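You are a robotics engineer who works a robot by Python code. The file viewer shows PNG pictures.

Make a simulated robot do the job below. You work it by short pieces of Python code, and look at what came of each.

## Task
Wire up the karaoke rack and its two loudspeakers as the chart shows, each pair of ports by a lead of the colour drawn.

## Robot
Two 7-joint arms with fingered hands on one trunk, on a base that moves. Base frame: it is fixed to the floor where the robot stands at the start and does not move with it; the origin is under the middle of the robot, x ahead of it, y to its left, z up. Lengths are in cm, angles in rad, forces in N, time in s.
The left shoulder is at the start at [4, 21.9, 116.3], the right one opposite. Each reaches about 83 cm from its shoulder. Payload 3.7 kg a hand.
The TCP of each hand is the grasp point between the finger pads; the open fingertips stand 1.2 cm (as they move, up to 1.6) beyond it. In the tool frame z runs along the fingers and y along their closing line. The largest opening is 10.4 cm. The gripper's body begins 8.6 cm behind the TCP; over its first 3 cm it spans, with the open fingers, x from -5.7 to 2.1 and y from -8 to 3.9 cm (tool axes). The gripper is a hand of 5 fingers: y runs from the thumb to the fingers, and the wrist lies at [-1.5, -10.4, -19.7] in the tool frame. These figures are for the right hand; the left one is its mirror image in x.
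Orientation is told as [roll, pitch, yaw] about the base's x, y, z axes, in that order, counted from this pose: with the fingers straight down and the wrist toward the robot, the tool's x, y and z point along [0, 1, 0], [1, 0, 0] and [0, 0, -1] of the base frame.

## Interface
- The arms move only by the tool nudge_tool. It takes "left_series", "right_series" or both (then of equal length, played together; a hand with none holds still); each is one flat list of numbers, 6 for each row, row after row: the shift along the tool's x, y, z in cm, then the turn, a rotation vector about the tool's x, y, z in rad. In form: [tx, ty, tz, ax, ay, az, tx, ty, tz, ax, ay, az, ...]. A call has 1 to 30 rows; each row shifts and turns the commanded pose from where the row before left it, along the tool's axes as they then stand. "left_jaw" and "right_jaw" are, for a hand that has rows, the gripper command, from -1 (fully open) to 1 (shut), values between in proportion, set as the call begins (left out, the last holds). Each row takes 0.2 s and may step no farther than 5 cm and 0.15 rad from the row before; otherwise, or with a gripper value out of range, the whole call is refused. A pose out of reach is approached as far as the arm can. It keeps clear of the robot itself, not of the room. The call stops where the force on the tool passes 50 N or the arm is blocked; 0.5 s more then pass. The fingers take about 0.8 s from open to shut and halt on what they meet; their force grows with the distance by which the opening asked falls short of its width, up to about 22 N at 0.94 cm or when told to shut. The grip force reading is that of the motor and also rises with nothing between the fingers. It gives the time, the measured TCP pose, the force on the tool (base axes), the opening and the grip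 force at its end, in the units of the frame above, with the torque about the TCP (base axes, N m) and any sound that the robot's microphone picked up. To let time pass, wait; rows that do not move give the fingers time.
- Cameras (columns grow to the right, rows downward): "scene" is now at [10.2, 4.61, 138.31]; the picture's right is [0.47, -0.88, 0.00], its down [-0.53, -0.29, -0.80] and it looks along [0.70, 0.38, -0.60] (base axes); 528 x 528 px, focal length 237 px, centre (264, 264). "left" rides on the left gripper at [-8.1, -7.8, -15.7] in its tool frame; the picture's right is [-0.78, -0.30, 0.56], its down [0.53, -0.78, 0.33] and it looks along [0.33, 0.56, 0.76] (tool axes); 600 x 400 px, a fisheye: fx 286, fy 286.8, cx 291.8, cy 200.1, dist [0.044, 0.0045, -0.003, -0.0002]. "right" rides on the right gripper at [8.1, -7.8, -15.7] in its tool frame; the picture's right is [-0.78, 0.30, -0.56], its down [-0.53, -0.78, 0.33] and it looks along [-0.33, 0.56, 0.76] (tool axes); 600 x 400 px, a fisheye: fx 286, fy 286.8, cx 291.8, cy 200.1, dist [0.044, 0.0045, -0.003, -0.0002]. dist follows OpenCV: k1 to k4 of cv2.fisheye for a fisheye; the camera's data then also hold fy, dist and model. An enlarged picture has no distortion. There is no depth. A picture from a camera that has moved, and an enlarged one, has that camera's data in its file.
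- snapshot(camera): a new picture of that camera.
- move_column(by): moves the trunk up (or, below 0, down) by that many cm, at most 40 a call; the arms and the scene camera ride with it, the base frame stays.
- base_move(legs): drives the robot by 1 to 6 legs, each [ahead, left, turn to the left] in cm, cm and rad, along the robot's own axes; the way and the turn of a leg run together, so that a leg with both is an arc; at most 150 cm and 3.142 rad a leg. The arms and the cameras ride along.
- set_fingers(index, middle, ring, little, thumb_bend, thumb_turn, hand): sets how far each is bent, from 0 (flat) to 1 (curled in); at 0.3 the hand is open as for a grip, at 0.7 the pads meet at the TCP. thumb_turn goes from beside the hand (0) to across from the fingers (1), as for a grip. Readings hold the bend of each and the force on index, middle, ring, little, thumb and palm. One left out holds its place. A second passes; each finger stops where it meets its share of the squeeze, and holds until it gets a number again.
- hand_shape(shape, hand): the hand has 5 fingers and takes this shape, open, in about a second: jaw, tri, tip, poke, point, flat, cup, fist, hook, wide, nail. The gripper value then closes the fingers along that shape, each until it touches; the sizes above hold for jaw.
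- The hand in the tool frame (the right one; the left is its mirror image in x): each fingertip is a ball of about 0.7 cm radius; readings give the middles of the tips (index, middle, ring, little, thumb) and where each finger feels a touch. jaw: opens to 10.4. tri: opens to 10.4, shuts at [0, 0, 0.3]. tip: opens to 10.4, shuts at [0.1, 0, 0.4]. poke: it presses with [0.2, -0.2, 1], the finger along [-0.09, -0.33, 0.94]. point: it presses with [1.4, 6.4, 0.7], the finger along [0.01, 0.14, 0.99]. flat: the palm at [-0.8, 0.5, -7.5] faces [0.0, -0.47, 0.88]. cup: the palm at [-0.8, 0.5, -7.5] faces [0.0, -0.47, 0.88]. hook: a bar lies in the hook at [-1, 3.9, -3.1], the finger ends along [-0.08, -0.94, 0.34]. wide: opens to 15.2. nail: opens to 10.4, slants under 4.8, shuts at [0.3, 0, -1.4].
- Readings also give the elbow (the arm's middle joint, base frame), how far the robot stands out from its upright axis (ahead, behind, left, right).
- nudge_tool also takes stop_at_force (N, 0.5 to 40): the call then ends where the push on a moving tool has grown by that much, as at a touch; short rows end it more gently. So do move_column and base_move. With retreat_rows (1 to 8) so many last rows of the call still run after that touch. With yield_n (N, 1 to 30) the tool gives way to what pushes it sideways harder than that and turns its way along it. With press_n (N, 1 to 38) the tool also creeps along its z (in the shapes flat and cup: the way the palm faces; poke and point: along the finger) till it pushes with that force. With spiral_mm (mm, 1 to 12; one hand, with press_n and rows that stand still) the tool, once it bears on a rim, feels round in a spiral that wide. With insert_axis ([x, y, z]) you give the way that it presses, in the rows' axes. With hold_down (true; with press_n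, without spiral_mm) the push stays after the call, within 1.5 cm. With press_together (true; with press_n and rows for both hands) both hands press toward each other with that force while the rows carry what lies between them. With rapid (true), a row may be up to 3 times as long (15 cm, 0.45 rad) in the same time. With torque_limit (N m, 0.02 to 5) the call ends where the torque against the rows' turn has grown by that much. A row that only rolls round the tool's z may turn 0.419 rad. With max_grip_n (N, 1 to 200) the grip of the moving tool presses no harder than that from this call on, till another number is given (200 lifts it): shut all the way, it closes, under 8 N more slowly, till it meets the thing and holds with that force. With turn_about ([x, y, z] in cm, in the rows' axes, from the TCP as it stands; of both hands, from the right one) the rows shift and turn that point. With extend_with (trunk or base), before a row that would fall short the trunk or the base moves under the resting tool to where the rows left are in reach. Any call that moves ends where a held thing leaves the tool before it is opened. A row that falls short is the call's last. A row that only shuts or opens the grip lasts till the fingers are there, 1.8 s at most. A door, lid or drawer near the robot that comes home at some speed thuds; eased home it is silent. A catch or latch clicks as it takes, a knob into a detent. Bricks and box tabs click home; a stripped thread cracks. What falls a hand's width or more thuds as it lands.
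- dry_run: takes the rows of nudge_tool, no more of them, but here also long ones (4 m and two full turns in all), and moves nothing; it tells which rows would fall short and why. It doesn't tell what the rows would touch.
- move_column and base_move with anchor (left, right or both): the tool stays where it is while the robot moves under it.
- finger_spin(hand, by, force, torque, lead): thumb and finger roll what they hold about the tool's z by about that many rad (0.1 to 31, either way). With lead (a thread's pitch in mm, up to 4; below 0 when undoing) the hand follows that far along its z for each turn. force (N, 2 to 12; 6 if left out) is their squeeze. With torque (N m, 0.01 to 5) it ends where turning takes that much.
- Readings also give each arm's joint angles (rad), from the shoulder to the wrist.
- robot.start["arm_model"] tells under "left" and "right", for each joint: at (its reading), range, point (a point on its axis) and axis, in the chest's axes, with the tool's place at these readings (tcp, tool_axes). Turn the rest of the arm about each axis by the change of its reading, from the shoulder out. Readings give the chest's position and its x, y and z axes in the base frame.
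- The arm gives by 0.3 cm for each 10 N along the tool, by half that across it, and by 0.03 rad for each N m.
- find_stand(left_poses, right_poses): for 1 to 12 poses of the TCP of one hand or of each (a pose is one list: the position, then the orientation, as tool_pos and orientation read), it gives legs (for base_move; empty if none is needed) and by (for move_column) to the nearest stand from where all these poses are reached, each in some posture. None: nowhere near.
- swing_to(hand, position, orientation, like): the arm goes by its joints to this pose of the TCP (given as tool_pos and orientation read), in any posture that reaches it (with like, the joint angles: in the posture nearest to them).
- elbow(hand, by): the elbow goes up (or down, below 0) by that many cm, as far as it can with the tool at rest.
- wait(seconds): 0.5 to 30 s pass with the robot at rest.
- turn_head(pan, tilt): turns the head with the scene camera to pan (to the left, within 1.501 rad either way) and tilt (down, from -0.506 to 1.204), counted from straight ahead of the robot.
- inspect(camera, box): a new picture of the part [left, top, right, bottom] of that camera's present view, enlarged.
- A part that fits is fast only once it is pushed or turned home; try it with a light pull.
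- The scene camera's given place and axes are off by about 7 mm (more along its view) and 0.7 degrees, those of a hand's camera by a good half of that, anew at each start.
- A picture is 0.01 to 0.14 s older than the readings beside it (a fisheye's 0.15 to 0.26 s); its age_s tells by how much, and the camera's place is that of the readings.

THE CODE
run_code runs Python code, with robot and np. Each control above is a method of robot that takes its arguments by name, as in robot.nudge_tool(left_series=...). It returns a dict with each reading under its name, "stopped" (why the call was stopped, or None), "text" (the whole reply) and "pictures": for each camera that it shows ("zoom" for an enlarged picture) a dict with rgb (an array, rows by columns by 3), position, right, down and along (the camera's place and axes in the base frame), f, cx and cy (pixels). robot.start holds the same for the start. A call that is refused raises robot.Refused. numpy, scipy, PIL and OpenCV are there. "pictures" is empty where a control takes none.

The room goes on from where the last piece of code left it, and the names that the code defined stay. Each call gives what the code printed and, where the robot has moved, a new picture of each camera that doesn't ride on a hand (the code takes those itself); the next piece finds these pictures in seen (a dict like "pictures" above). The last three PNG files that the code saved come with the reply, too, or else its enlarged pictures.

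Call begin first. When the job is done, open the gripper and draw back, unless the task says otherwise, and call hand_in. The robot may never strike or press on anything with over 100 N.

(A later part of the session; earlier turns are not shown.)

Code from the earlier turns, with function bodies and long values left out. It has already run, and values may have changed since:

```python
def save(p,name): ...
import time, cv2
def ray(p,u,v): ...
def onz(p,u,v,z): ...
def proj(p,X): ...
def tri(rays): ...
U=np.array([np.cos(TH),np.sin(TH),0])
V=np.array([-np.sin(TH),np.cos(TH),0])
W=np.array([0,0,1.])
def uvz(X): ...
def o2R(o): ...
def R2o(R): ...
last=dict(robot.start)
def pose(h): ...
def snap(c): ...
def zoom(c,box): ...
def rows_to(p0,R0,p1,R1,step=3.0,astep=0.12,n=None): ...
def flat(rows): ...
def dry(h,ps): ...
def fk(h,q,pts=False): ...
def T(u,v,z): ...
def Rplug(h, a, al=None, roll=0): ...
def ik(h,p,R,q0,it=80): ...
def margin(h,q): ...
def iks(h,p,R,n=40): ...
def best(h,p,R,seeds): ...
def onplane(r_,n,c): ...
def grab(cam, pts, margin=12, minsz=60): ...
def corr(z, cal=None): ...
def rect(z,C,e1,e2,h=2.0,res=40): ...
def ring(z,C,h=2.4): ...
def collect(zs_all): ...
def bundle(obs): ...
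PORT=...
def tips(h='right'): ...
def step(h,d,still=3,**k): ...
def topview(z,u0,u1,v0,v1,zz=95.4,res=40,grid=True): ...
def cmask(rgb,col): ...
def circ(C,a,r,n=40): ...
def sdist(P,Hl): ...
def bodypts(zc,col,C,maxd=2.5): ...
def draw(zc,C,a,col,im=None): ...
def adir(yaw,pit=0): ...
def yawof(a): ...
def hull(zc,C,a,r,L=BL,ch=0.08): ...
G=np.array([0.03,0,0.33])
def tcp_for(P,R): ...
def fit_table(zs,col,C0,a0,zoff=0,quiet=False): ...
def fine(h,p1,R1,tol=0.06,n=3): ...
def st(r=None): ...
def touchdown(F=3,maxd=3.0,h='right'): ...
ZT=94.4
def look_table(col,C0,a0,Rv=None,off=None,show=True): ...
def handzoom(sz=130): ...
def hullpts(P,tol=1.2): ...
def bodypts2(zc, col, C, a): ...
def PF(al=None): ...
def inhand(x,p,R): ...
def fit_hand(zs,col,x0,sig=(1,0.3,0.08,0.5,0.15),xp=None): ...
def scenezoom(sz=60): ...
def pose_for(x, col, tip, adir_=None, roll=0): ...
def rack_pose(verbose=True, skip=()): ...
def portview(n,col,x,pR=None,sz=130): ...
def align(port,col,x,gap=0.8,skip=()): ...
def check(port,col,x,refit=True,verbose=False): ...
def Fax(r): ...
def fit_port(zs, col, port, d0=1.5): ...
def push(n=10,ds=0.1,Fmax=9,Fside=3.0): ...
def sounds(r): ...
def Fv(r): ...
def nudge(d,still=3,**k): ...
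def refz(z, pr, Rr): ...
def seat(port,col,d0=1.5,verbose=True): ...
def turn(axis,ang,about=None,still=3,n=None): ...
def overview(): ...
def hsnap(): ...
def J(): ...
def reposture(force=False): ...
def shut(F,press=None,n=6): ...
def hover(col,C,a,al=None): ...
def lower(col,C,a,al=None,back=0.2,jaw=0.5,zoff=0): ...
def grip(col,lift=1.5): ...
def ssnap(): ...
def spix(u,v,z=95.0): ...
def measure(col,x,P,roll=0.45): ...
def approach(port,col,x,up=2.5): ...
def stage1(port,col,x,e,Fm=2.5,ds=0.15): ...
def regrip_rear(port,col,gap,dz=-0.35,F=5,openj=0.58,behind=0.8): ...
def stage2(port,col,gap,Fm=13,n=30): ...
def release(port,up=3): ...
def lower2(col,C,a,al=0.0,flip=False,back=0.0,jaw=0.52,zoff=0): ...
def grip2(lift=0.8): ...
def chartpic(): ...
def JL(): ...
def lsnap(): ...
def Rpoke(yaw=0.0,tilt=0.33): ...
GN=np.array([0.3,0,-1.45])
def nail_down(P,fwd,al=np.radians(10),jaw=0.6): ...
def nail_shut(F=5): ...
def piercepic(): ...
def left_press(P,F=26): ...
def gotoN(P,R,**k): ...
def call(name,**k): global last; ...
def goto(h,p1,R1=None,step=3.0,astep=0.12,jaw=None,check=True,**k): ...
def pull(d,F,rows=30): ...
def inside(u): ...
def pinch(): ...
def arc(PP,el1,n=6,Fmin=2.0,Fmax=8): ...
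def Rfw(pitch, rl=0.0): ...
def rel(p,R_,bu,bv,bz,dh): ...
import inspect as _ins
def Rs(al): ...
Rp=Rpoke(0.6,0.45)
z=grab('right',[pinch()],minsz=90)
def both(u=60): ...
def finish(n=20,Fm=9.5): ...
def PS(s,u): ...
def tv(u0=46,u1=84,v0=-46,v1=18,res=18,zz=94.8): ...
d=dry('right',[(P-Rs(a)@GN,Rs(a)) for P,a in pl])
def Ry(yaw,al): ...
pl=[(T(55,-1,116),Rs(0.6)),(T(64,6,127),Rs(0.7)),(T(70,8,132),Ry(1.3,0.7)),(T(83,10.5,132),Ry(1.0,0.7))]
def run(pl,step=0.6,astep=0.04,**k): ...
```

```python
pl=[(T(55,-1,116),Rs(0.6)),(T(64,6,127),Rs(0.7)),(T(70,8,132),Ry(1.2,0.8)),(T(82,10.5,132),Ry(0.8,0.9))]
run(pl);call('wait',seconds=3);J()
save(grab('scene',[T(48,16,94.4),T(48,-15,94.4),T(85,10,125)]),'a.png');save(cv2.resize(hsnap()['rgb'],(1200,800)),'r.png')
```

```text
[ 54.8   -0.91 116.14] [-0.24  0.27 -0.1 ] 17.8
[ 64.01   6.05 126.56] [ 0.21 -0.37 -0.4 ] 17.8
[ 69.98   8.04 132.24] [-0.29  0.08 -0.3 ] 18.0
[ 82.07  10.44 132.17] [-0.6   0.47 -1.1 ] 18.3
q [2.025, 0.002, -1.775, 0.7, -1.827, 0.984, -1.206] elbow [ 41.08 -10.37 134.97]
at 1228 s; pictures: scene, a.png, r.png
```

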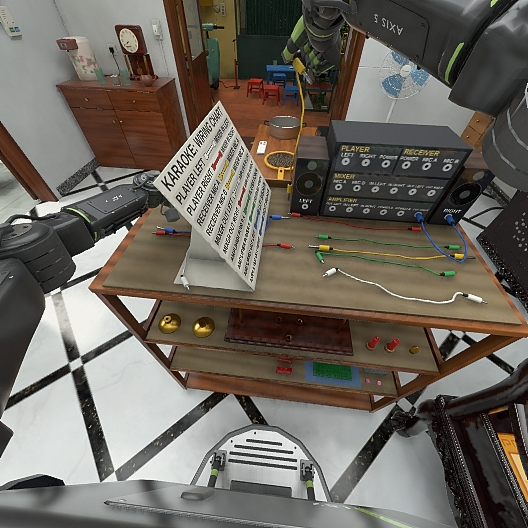

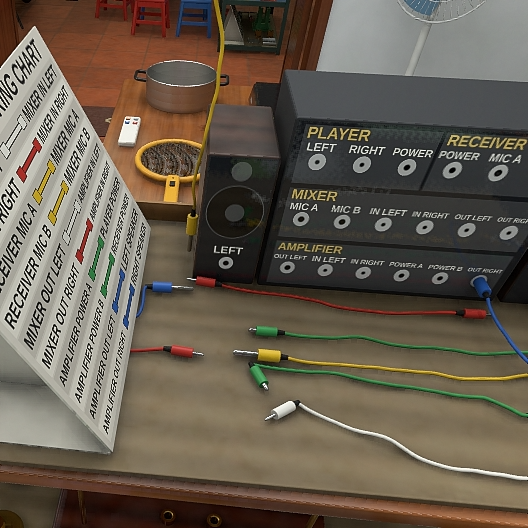

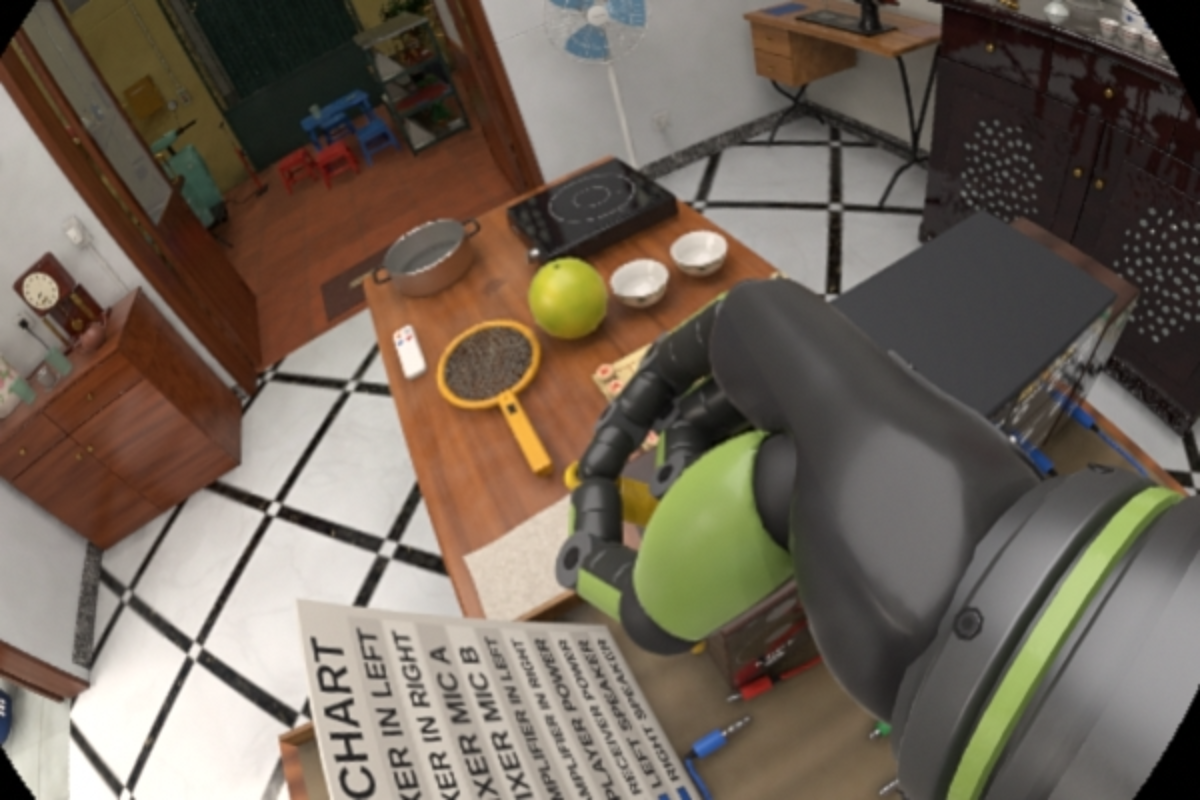

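```python
pl=[(T(82,12.5,131),Ry(0.8,0.9)),(T(80,12.5,128),Ry(0.85,0.9)),(T(74,12,123.5),Ry(1.0,0.8)),(T(66,12,119.5),Ry(1.2,0.7)),(T(59,11.5,113.5),Ry(1.3,0.6)),(T(55,11,106),Ry(1.4,0.45))]
run(pl,step=0.5);call('wait',seconds=1);J()
save(tv(u1=92),'a.png');save(cv2.resize(hsnap()['rgb'],(1200,800)),'r.png')
```

```text
[ 82.09  12.5  131.15] [-0.2  -0.36  0.5 ] 18.2
[ 80.07  12.68 127.86] [-0.41  0.01  0.2 ] 18.1
[ 73.92  11.56 123.43] [ 0.61 -0.06  0.6 ] 18.2
[ 66.01  12.06 119.65] [ 0.24 -0.27 -0.6 ] 17.9
[ 58.98  11.42 113.5 ] [-1.33  0.04 -0.9 ] 17.9
[ 55.02  11.12 105.96] [-0.78 -0.21  0.7 ] 17.8
q [1.941, 0.445, -1.96, 2.075, -2.206, 1.049, -0.916] elbow [ 40.29 -24.48 131.09]
at 1249 s; pictures: scene, a.png, r.png
```

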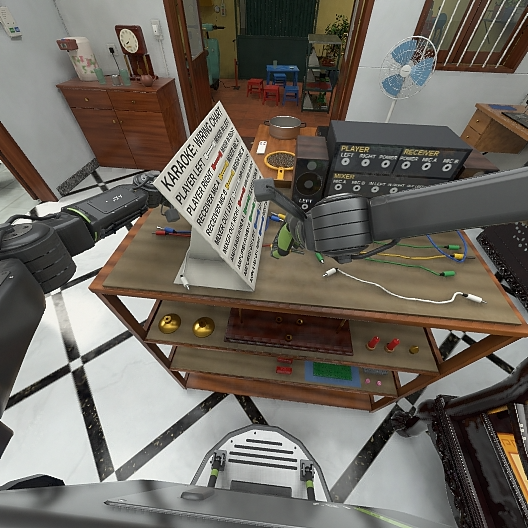

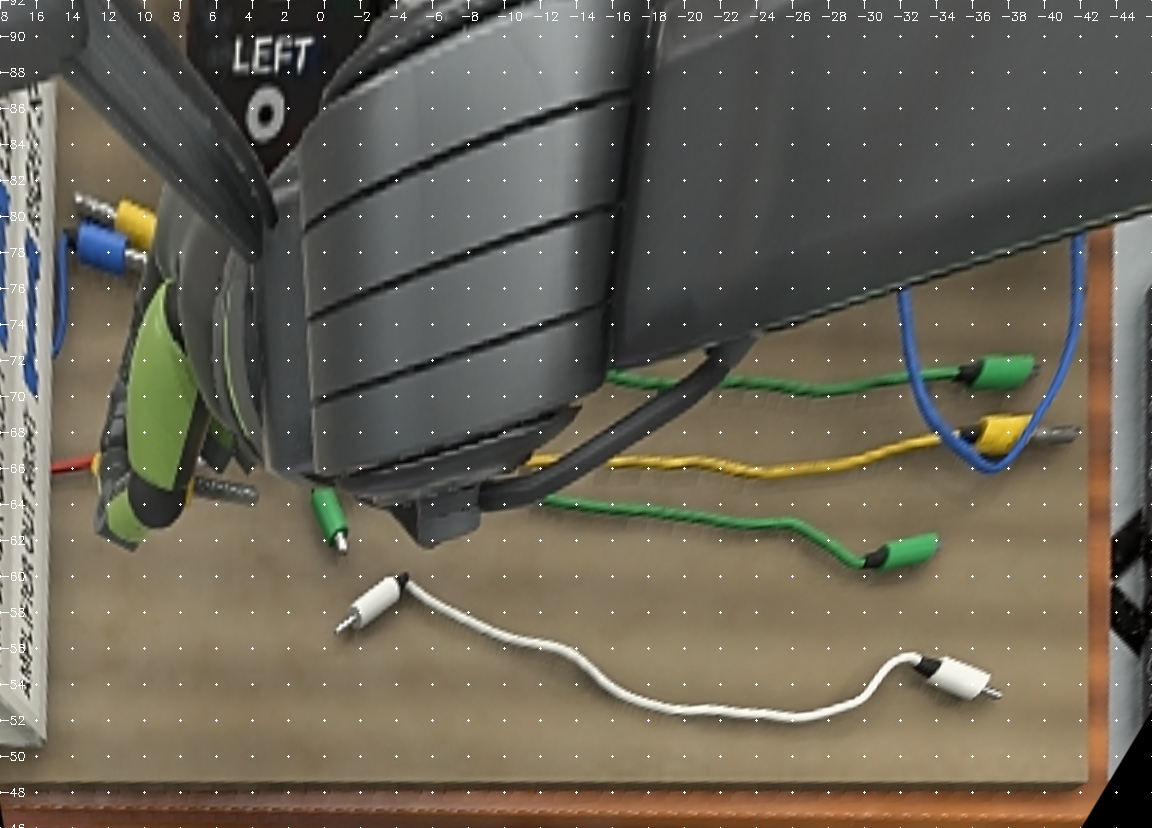

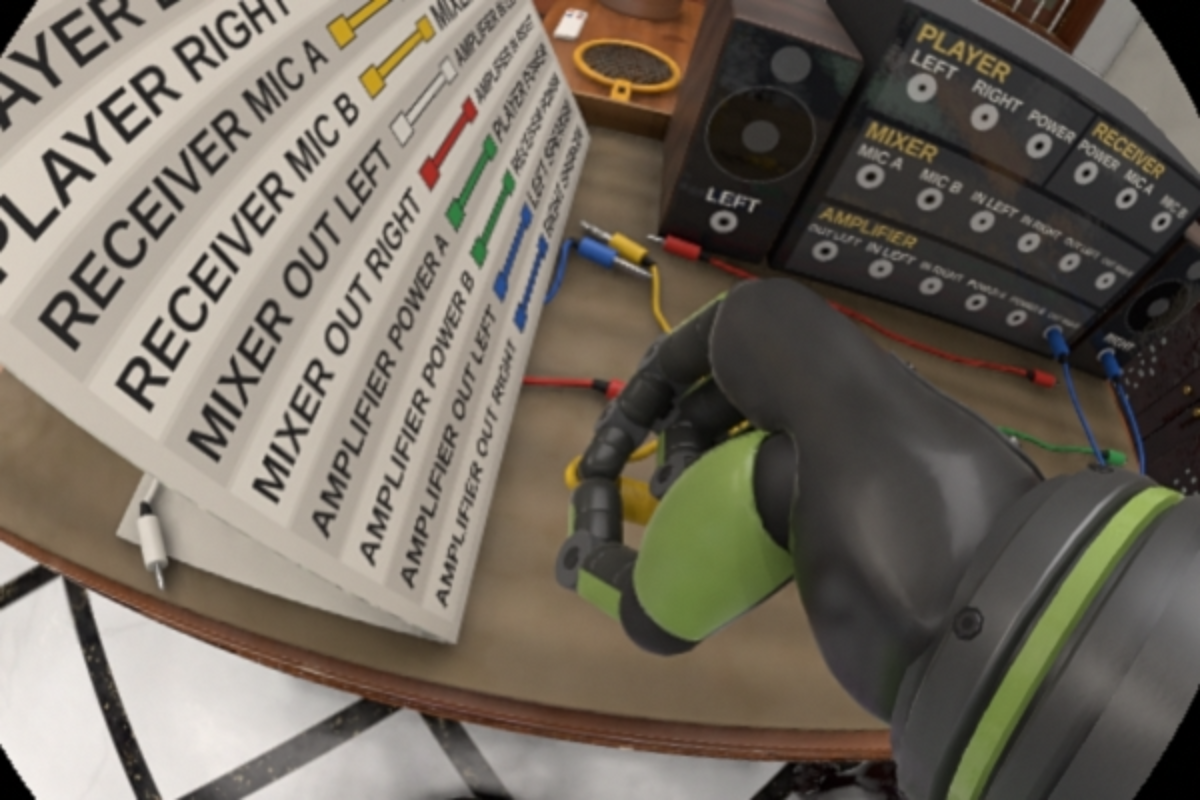

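```python
run([(T(52.5,12.5,99),Rs(0.2)),(T(52.5,12.5,96),Rs(0.1))],step=0.4,stop_at_force=3)
r=goto('right',pose('right')[0]-1.0*W,step=0.2,stop_at_force=2,check=False);print(uvz(pinch()))
call('nudge_tool',right_series=[0]*24,right_jaw=0.85);call('nudge_tool',right_series=[0]*24,right_jaw=0.6);call('wait',seconds=1)
run([(T(52.5,11.5,101),Rs(0.1)),(T(50,-12,112),Rs(0.4))],step=1.5)
call('wait',seconds=1)
save(tv(u1=92),'a.png');save(cv2.resize(hsnap()['rgb'],(1200,800)),'r.png')
```

```text
[52.39 12.33 99.03] [ 0.75  0.11 -0.4 ] 17.4
[52.5  12.54 95.97] [-0.64 -0.45 -0.3 ] 17.4
STOPPED nudge_tool stopped in row 4 (right hand): the force on the tool changed by as much as was asked; the commanded pose now l
[52.64 12.67 95.65]
[ 52.35  11.36 100.9 ] [ 0.1  -0.03 -0.7 ] 0.1
[ 49.85 -12.17 112.06] [-0.34  0.3   0.4 ] 0.1
at 1267 s; pictures: scene, a.png, r.png
```

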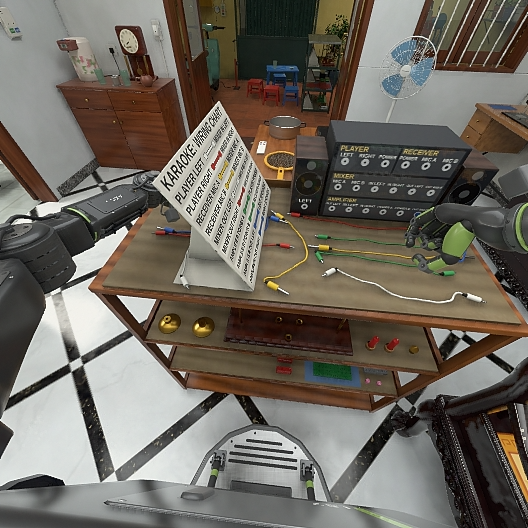

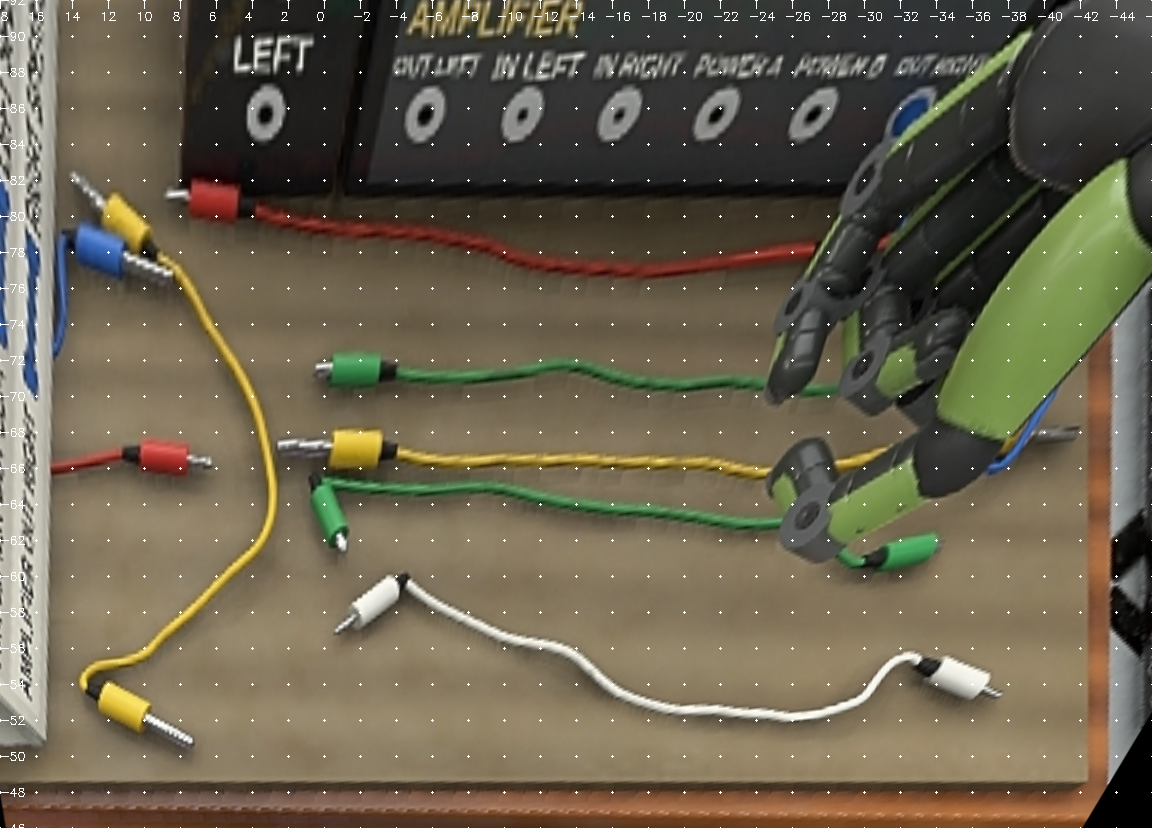

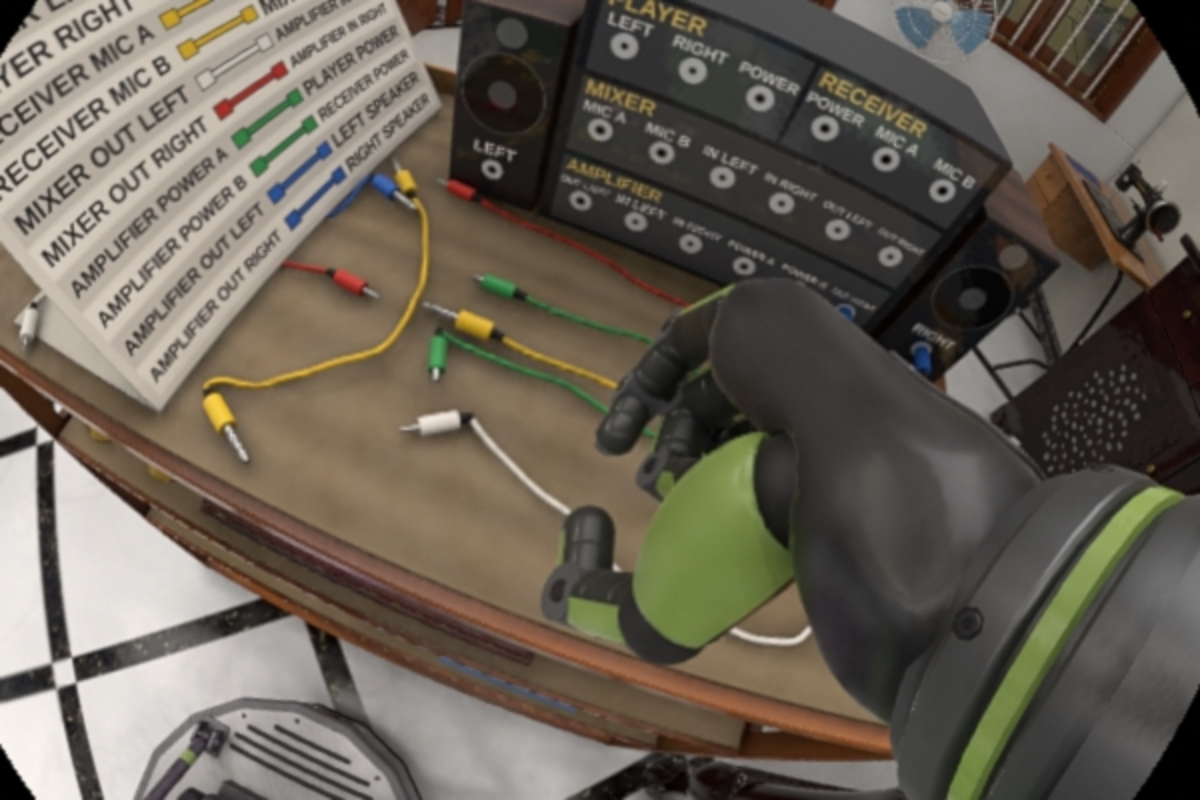

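```python
goto('left',pose('left')[0]+4*W+1*V,Rp,step=0.5,check=False)
goto('left',T(70,40,106),Rp);goto('left',T(58,44,110),Rp)
r=call('base_move',legs=[[9,0,0]]);print(last['robot x, y, heading'],uvz(np.array(last['chest position'])));JL()
call('hand_shape',shape='tip',hand='right')
R=Rplug('right',adir(0.3));print(dry('right',[(T(68,-10,108),R)])['text'][:80])
goto('right',T(68,-10,108),R,jaw=0.6);call('wait',seconds=0.5);J()
rack_pose()
z=hsnap();save(cv2.resize(z['rgb'],(1200,800)),'r.png')
z=grab('right',[T(81,10,94.4),T(74,10,94.4),T(81,-12,94.4),T(74,-12,94.4)]);save(topview(z,68,84,-14,14,zz=94.8,res=40),'a.png')
```

```text
[14.15, 13.98, 0.262] [ 17.84   9.8  121.1 ]
qL [1.593, 1.401, -1.531, 1.562, -0.649, 0.953, 2.046] elbow [ 28.61  62.64 121.56] tcp [ 67.03  44.15 109.92]
every row is in reach
right fingertips at the last pose, as now bent (base frame
q [2.0, 0.693, -1.965, 2.143, -2.101, 1.691, -0.262] elbow [ 44.94 -31.35 131.13]
Traceback (most recent call last):
  File "code130", line 7, in <module>
    rack_pose()
    ~~~~~~~~~^^
  File "code32", line 11, in rack_pose
    s=snap('right');s=dict(s);s['cam']='right';s['tp'],s['tR']=pose('right');q=proj(corr(s),np.array([PORT[n] for n in names]))
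                                                                                                      ~~~~^^^
KeyError: 'call'
at 1279 s; pictures: scene
```

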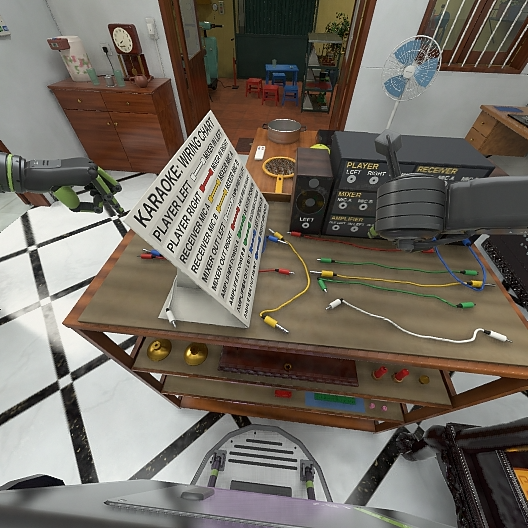

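```python
names=list(PORT.keys());print(names)
rack_pose()
z=hsnap();save(cv2.resize(z['rgb'],(1200,800)),'r.png')
z=grab('right',[T(81,10,94.4),T(74,10,94.4),T(81,-12,94.4),T(74,-12,94.4)]);save(topview(z,68,84,-14,14,zz=94.8,res=40),'a.png')
```

```text
['PL_L', 'PL_R', 'PL_P', 'RC_P', 'RC_A', 'RC_B', 'MX_A', 'MX_B', 'MX_IL', 'MX_IR', 'MX_OL', 'MX_OR', 'AM_OL', 'AM_IL', 'AM_IR', 'AM_PA', 'AM_PB', 'AM_OR', 'SP_L', 'SP_R']
rings ['PL_L', 'PL_R', 'PL_P', 'RC_P', 'RC_A', 'RC_B', 'MX_A', 'MX_B', 'MX_IL', 'MX_IR', 'MX_OL', 'MX_OR', 'AM_OL', 'AM_IL', 'AM_IR', 'AM_PA', 'AM_PB', 'SP_L'] shift [-0.26 -0.11  0.14] rot [0.0009, -0.0021, -0.0012] res 0.005
at 1279 s; pictures: r.png, a.png
```

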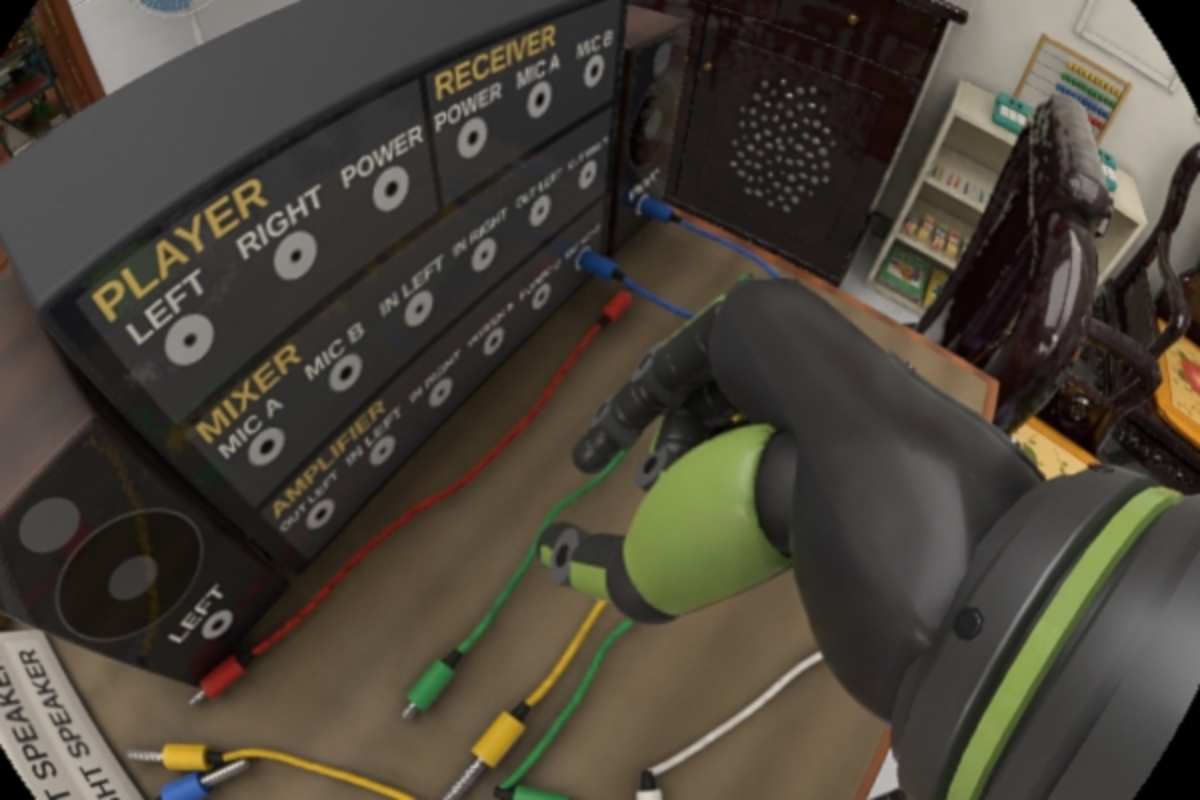

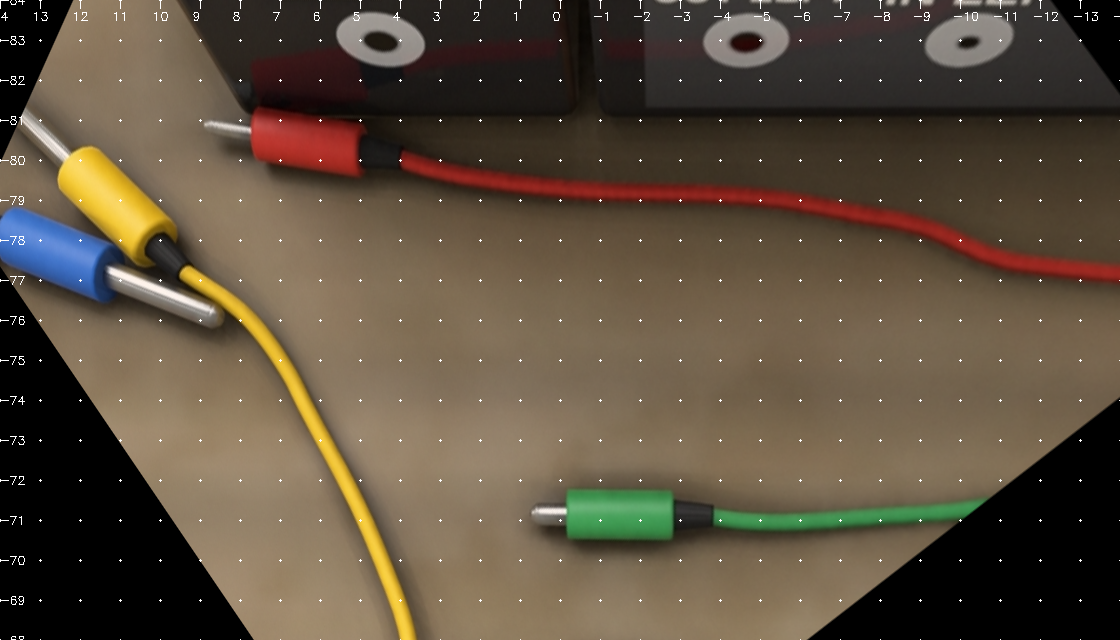

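```python
def gG(P,R,**k): return goto('right',tcp_for(np.array(P),R),R,**k)
def gp(): 
    p,R=pose('right');return p+R@G
R=Rplug('right',U,np.radians(36))
print(dry('right',[(tcp_for(T(77,-10,99),R),R),(tcp_for(T(79.8,-10,95.3),R),R),(tcp_for(T(73,-8,95.3),R),R)])['text'][:60])
gG(T(77,-10,100),R);shut(3,n=4)
gG(T(79.6,-10.2,97),R,step=0.6,stop_at_force=3);call('wait',seconds=0.5)
pr,Rr=rack_pose();print(uvz(pr+Rr@G),tips()[[0,4]])
save(grab('right',[gp()],minsz=150),'a.png')
```

```text
every row is in reach
right fingertips at the last pose, as 
rings ['PL_L', 'MX_A', 'MX_B', 'MX_IL', 'MX_IR', 'AM_OL', 'AM_IR', 'AM_PA'] shift [-0.1   0.14  0.09] rot [-0.0015, -0.0022, -0.003] res 0.003
[ 79.55 -10.28  97.57] [[ 79.84 -10.98  97.51]
 [ 79.65  -9.76  97.42]]
at 1285 s; pictures: scene, a.png
```

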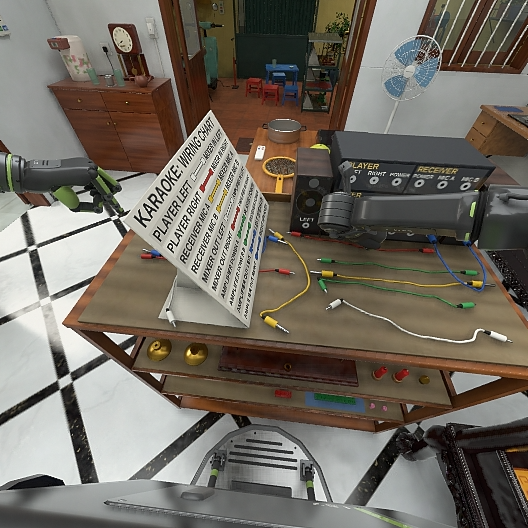

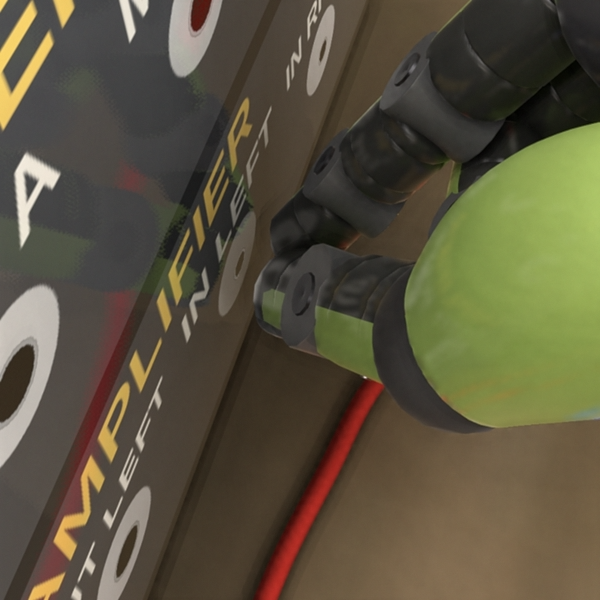

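```python
gG(T(79.2,-10.5,95.9),R,step=0.4,stop_at_force=2.5,check=False)
gG(T(79.2,-10.5,94.6),R,step=0.2,stop_at_force=1.5,check=False);print(tips()[[0,4]])
nudge([0,0,0.12],still=2)
r=goto('right',pose('right')[0]-5*U,step=0.4,stop_at_force=4);print(tips()[[0,4]])
gG(T(75,-10,98),R,step=0.6);gG(T(72,-7,104),R);call('wait',seconds=0.5)
z=grab('right',[T(81,10,94.4),T(70,10,94.4),T(81,-22,94.4),T(70,-22,94.4)]);save(topview(z,66,84,-24,14,zz=94.8,res=30),'a.png')
```

```text
STOPPED nudge_tool stopped in row 5 (right hand): the force on the tool changed by as much as was asked; the commanded pose now l
[[ 79.45 -10.85  95.43]
 [ 79.26  -9.63  95.34]]
tcp [ 79.05 -10.3   95.65] F [-0.2  -0.39  0.22] w 0.0 ff 0.0 0.0 [0.2, 0.56, 0.42] [0.0, -0.66, 0.38] []
[[ 74.52 -10.77  95.57]
 [ 74.34  -9.55  95.5 ]]
at 1294 s; pictures: scene, a.png
```

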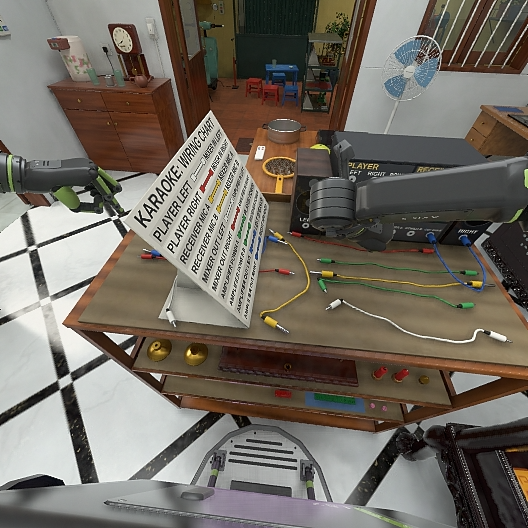

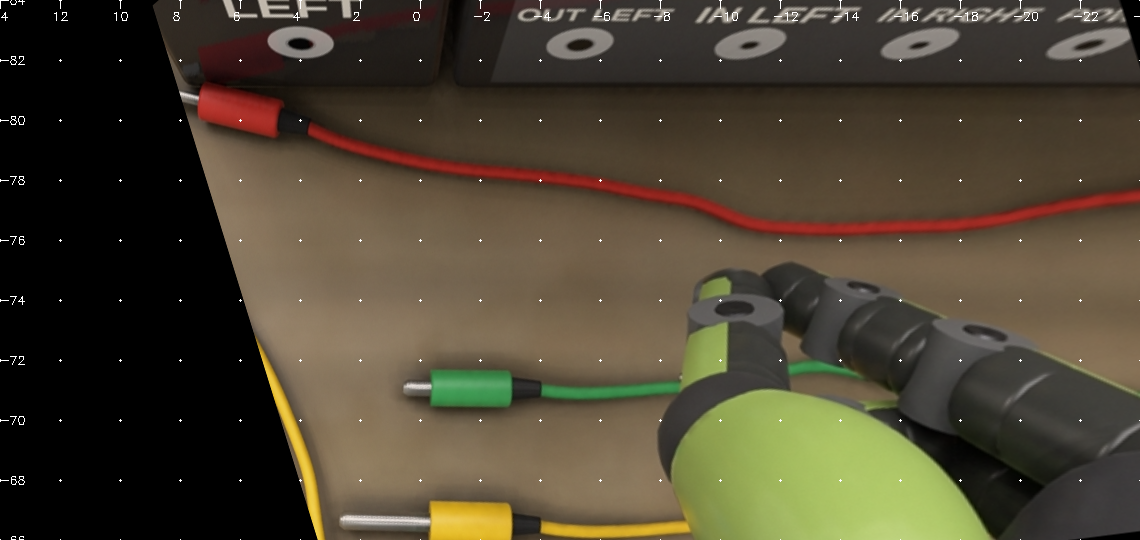

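```python
gG(T(78.5,-2.5,99),R);gG(T(79.5,-2.5,96.2),R,step=0.4,stop_at_force=2.5,check=False)
ax=list(pose('right')[1].T@(-W))
r=call('nudge_tool',right_series=[0]*60,press_n=2,insert_axis=ax);print(tips()[[0,4]],r['right_finger forces'],Fv(r))
dd=pose('right')[1].T@(-0.35*U-0.1*V)
r=call('nudge_tool',right_series=flat([list(dd)+[0,0,0]]*16),press_n=1.5,insert_axis=ax);print(tips()[[0,4]],r['right_finger forces'],Fv(r))
gG(gp()+3*W+0.5*U,R,step=0.6);gG(T(70,-5,104),R);call('wait',seconds=0.5)
z=grab('right',[T(81,10,94.4),T(70,10,94.4),T(81,-22,94.4),T(70,-22,94.4)]);save(topview(z,66,84,-24,14,zz=94.8,res=30),'a.png')
```

```text
[[79.81 -3.07 95.44]
 [79.63 -1.85 95.36]] [0.0, 0.0, 0.0, 0.0, 0.0, 0.1] [ 0.07 -0.03  0.16]
[[74.17 -4.7  95.38]
 [73.99 -3.48 95.3 ]] [0.0, 0.0, 0.0, 0.0, 0.1, 0.1] [0.49 0.7  0.6 ]
at 1307 s; pictures: scene, a.png
```

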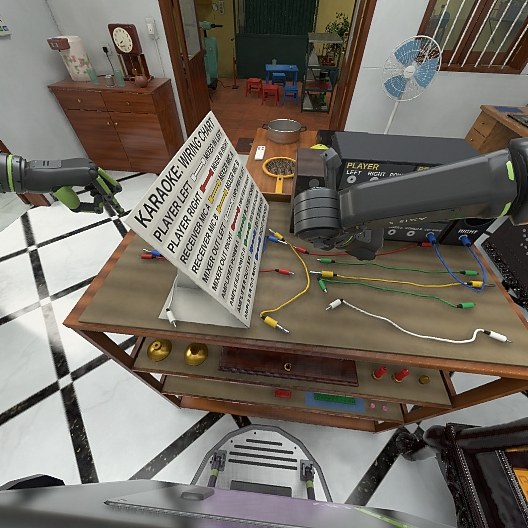

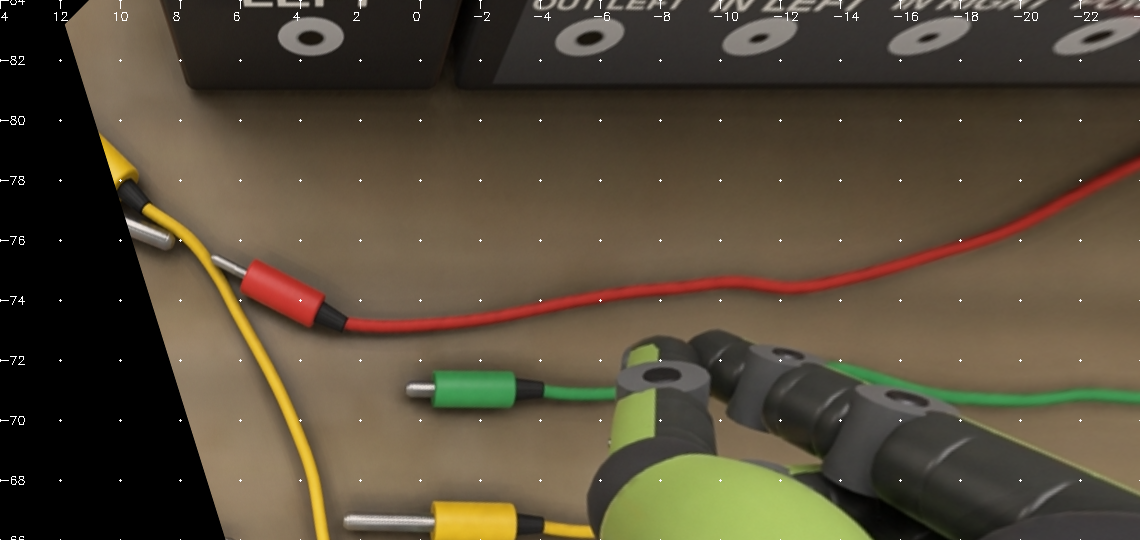

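```python
src=_ins.getsource(fit_hand).replace("list((x[:5]-xp)/np.array(sig))","list((pv(x)-pv(xp))/np.array(sig))")
def pv(x): return np.array([x[0],x[1]-x[0]*x[3],x[2]-x[0]*x[4],x[3],x[4]])
exec(src)
def grip_s(col,lift=1.5,F=8):
    ax=list(pose('right')[1].T@(-W))
    r=call('nudge_tool',right_series=[0]*72,press_n=3.5,insert_axis=ax);print('down',tips()[[0,4],2],r['right_finger forces'])
    r=shut(5,3.5);st(r)
    r=goto('right',pose('right')[0]+lift*W,step=0.4)
    r=shut(F,n=2);r=call('wait',seconds=0.5);st(r);print(r.get('right_touch'))
    return fit_hand([handzoom(130)],col,np.array([2.0,0.15,-0.2,0.0,0.0]),sig=(0.5,0.2,0.08,0.4,0.15))
C=T(74.2,4.6,95);a=adir(1.05)
C,a,im=hover('red',C,a)
C,a,im=lower('red',C,a,back=2.0,jaw=0.62);save(im,'a.png');print(tips()[[0,4]],uvz(C-2*a))
```

```text
red C [74.43  5.2  95.  ] yaw 1.095 medres 0.013
red C [74.15  4.51 95.  ] yaw 1.104 medres 0.008
[[74.71  2.13 95.71]
 [71.67  3.58 95.88]] [73.25  2.72 95.  ]
at 1315 s; pictures: scene, a.png
```

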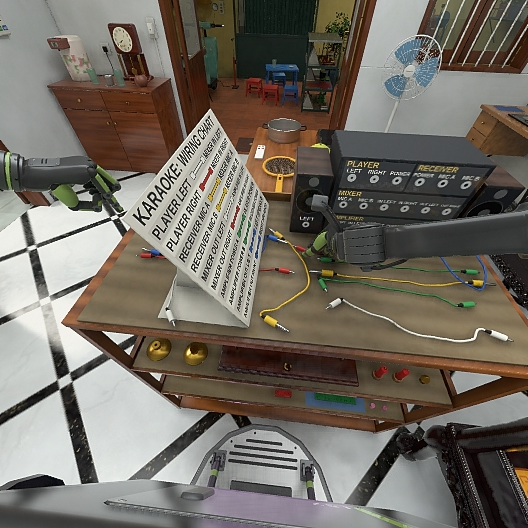

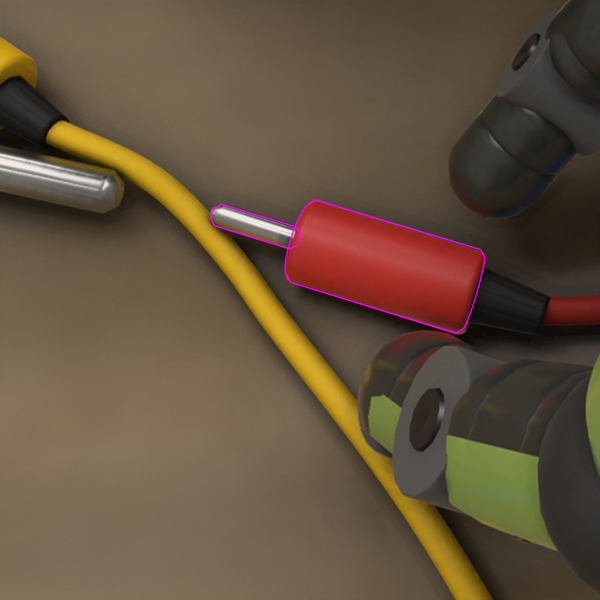

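```python
z0=handzoom(130)
x,im=grip_s('red');save(np.hstack([z0['rgb'],im]),'a.png')
```

```text
down [95.19 95.44] [3.7, 0.0, 0.1, 0.0, 0.0, 0.1]
tcp [73.08  2.67 95.59] F [ 0.33 -0.72  3.53] w 0.0 ff 5.4 6.9 tips [0.05, 0.57, 0.43] [-0.04, -0.96, 0.27] []
tcp [73.22  2.79 96.86] F [0.23 0.47 0.02] w 0.0 ff 0.0 0.0 tips [0.24, 0.37, 0.42] [-0.01, -0.59, 0.32] []
None
in hand [2.155, 0.219, -1.163, -0.066, -0.418, -0.0, -0.0]
at 1322 s; pictures: scene, a.png
```

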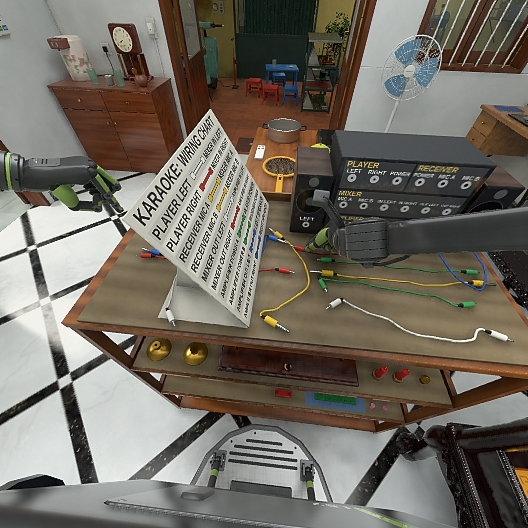

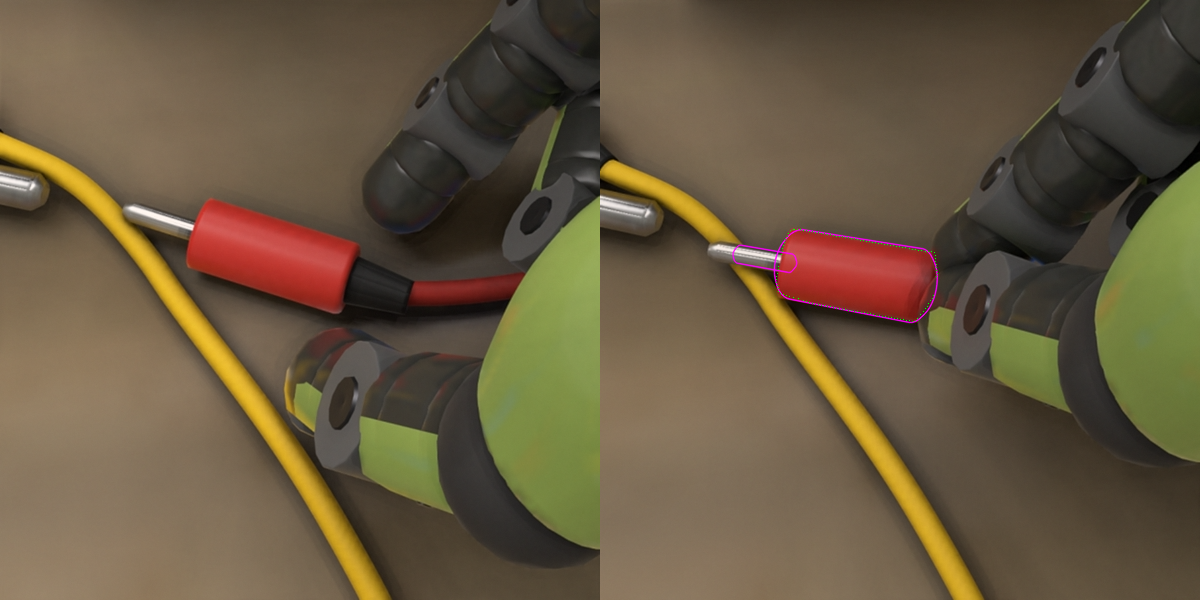

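```python
call('nudge_tool',right_series=[0]*18,right_jaw=0.6)
goto('right',pose('right')[0]+5*W)
call('hand_shape',shape='nail',hand='right');G0=G.copy();G=np.array([0.31,-0.2,-1.5])
def lower_s(col,C,a,al=None,back=1.95,jaw=0.62,zoff=0,roll=0.07):
    R=Rplug('right',a,al,roll=roll);P=C-back*a;P[2]=ZT+0.7+zoff
    r=goto('right',tcp_for(P,R)+4*W,R,jaw=jaw);r=call('nudge_tool',right_series=[0]*18)
    r=goto('right',tcp_for(P,R)+1.7*W,R,step=0.6,stop_at_force=4);call('wait',seconds=0.5)
    for it in range(2):
        z=grab('right',[C],minsz=120);C,a,im=fit_table([z],col,C,a,zoff=zoff)
        R=Rplug('right',a,al,roll=roll);P=C-back*a;P[2]=ZT+0.7+zoff
        p,R0=pose('right');rows=rows_to(p,R0,tcp_for(P,R)+(0.8,0.35)[it]*W,R,0.6,0.08)+[[0]*6]*3;call('nudge_tool',right_series=flat(rows))
    return C,a,im
def grip_s(col,lift=1.5,F=9):
    ax=list(pose('right')[1].T@(-W))
    r=call('nudge_tool',right_series=[0]*60,press_n=3.5,insert_axis=ax);print('down',tips()[[0,1,4],2],r['right_finger forces'])
    r=shut(5,3.5);st(r)
    r=goto('right',pose('right')[0]+lift*W,step=0.4)
    r=shut(F,n=2);r=call('wait',seconds=0.5);st(r);print(r.get('right_touch'))
    return fit_hand([handzoom(130)],col,np.array([2.0,0.0,-0.05,0.0,0.0]),sig=(0.5,0.2,0.08,0.4,0.15))
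C,a,im=hover('red',C,a)
C,a,im=lower_s('red',C,a);z0=handzoom(130);save(np.hstack([im,z0['rgb']]),'a.png');print(tips()[[0,1,2,3,4]],uvz(C-2*a))
```

```text
red C [74.34  4.94 95.  ] yaw 1.227 medres 0.008
red C [74.16  4.99 95.  ] yaw 1.228 medres 0.01
red C [74.26  4.92 95.  ] yaw 1.225 medres 0.009
[[75.4   2.58 95.35]
 [72.64  0.5  97.69]
 [71.79 -1.01 97.55]
 [71.17 -2.14 97.6 ]
 [72.14  3.52 95.79]] [73.58  3.04 95.  ]
at 1334 s; pictures: scene, a.png
```

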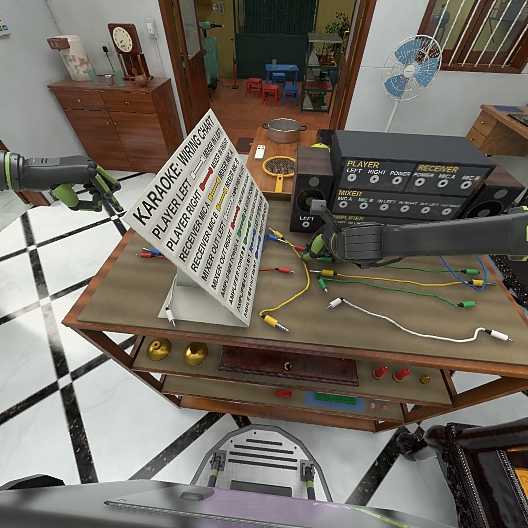

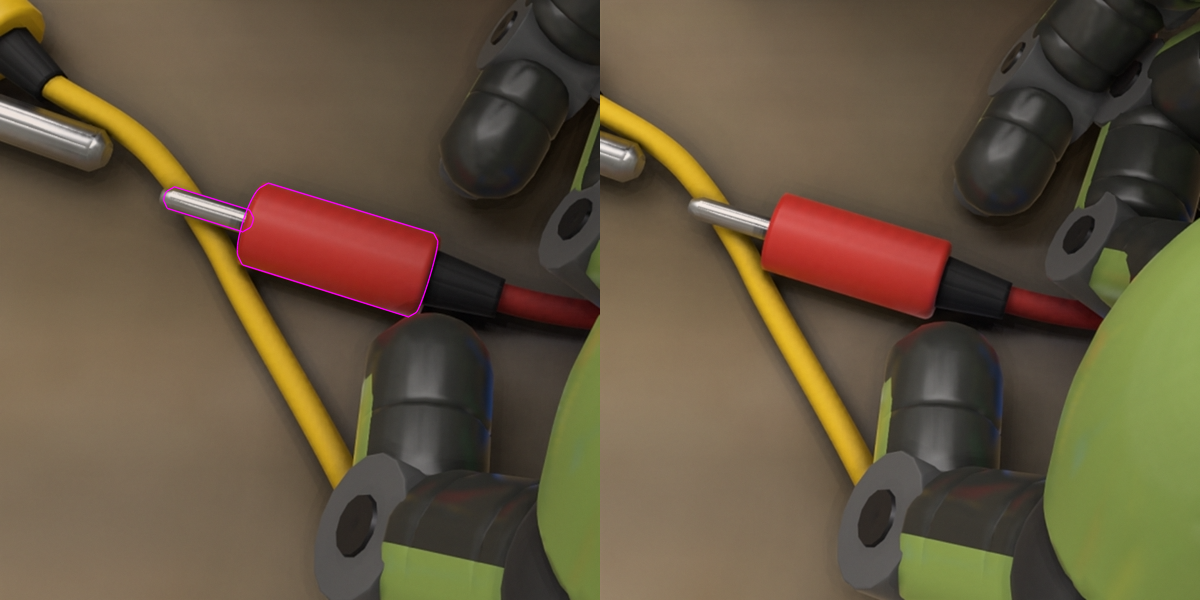

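```python
lower_s.__defaults__=(None,1.95,0.62,0,-0.04)
R=Rplug('right',a,roll=-0.04);P=C-1.95*a;P[2]=ZT+0.7
p,R0=pose('right');call('nudge_tool',right_series=flat(rows_to(p,R0,tcp_for(P,R)+0.35*W,R,0.6,0.06)+[[0]*6]*3));print(tips()[[0,4]])
x,im=grip_s('red');save(im,'a.png')
```

```text
[[75.29  2.41 95.35]
 [71.93  3.47 95.36]]
down [95.39 97.5  95.4 ] [0.0, 0.1, 0.1, 0.1, 0.0, 0.0]
tcp [74.03  3.54 93.96] F [ 0.49 -0.73  3.16] w 0.47 ff 5.1 5.3 tips [0.39, 0.9, -1.32] [0.31, -1.35, -1.42] []
tcp [73.92  3.6  95.39] F [ 0.03 -0.07 -0.51] w 0.24 ff 8.0 8.0 tips [0.36, 0.68, -1.18] [0.29, -1.3, -1.44] []
[[0.52, 0.3, -0.73], None, None, None, [0.5, -0.9, -0.69]]
in hand [1.952, 0.124, -0.359, -0.075, -0.125, 0.0, -0.0]
at 1343 s; pictures: scene, a.png
```

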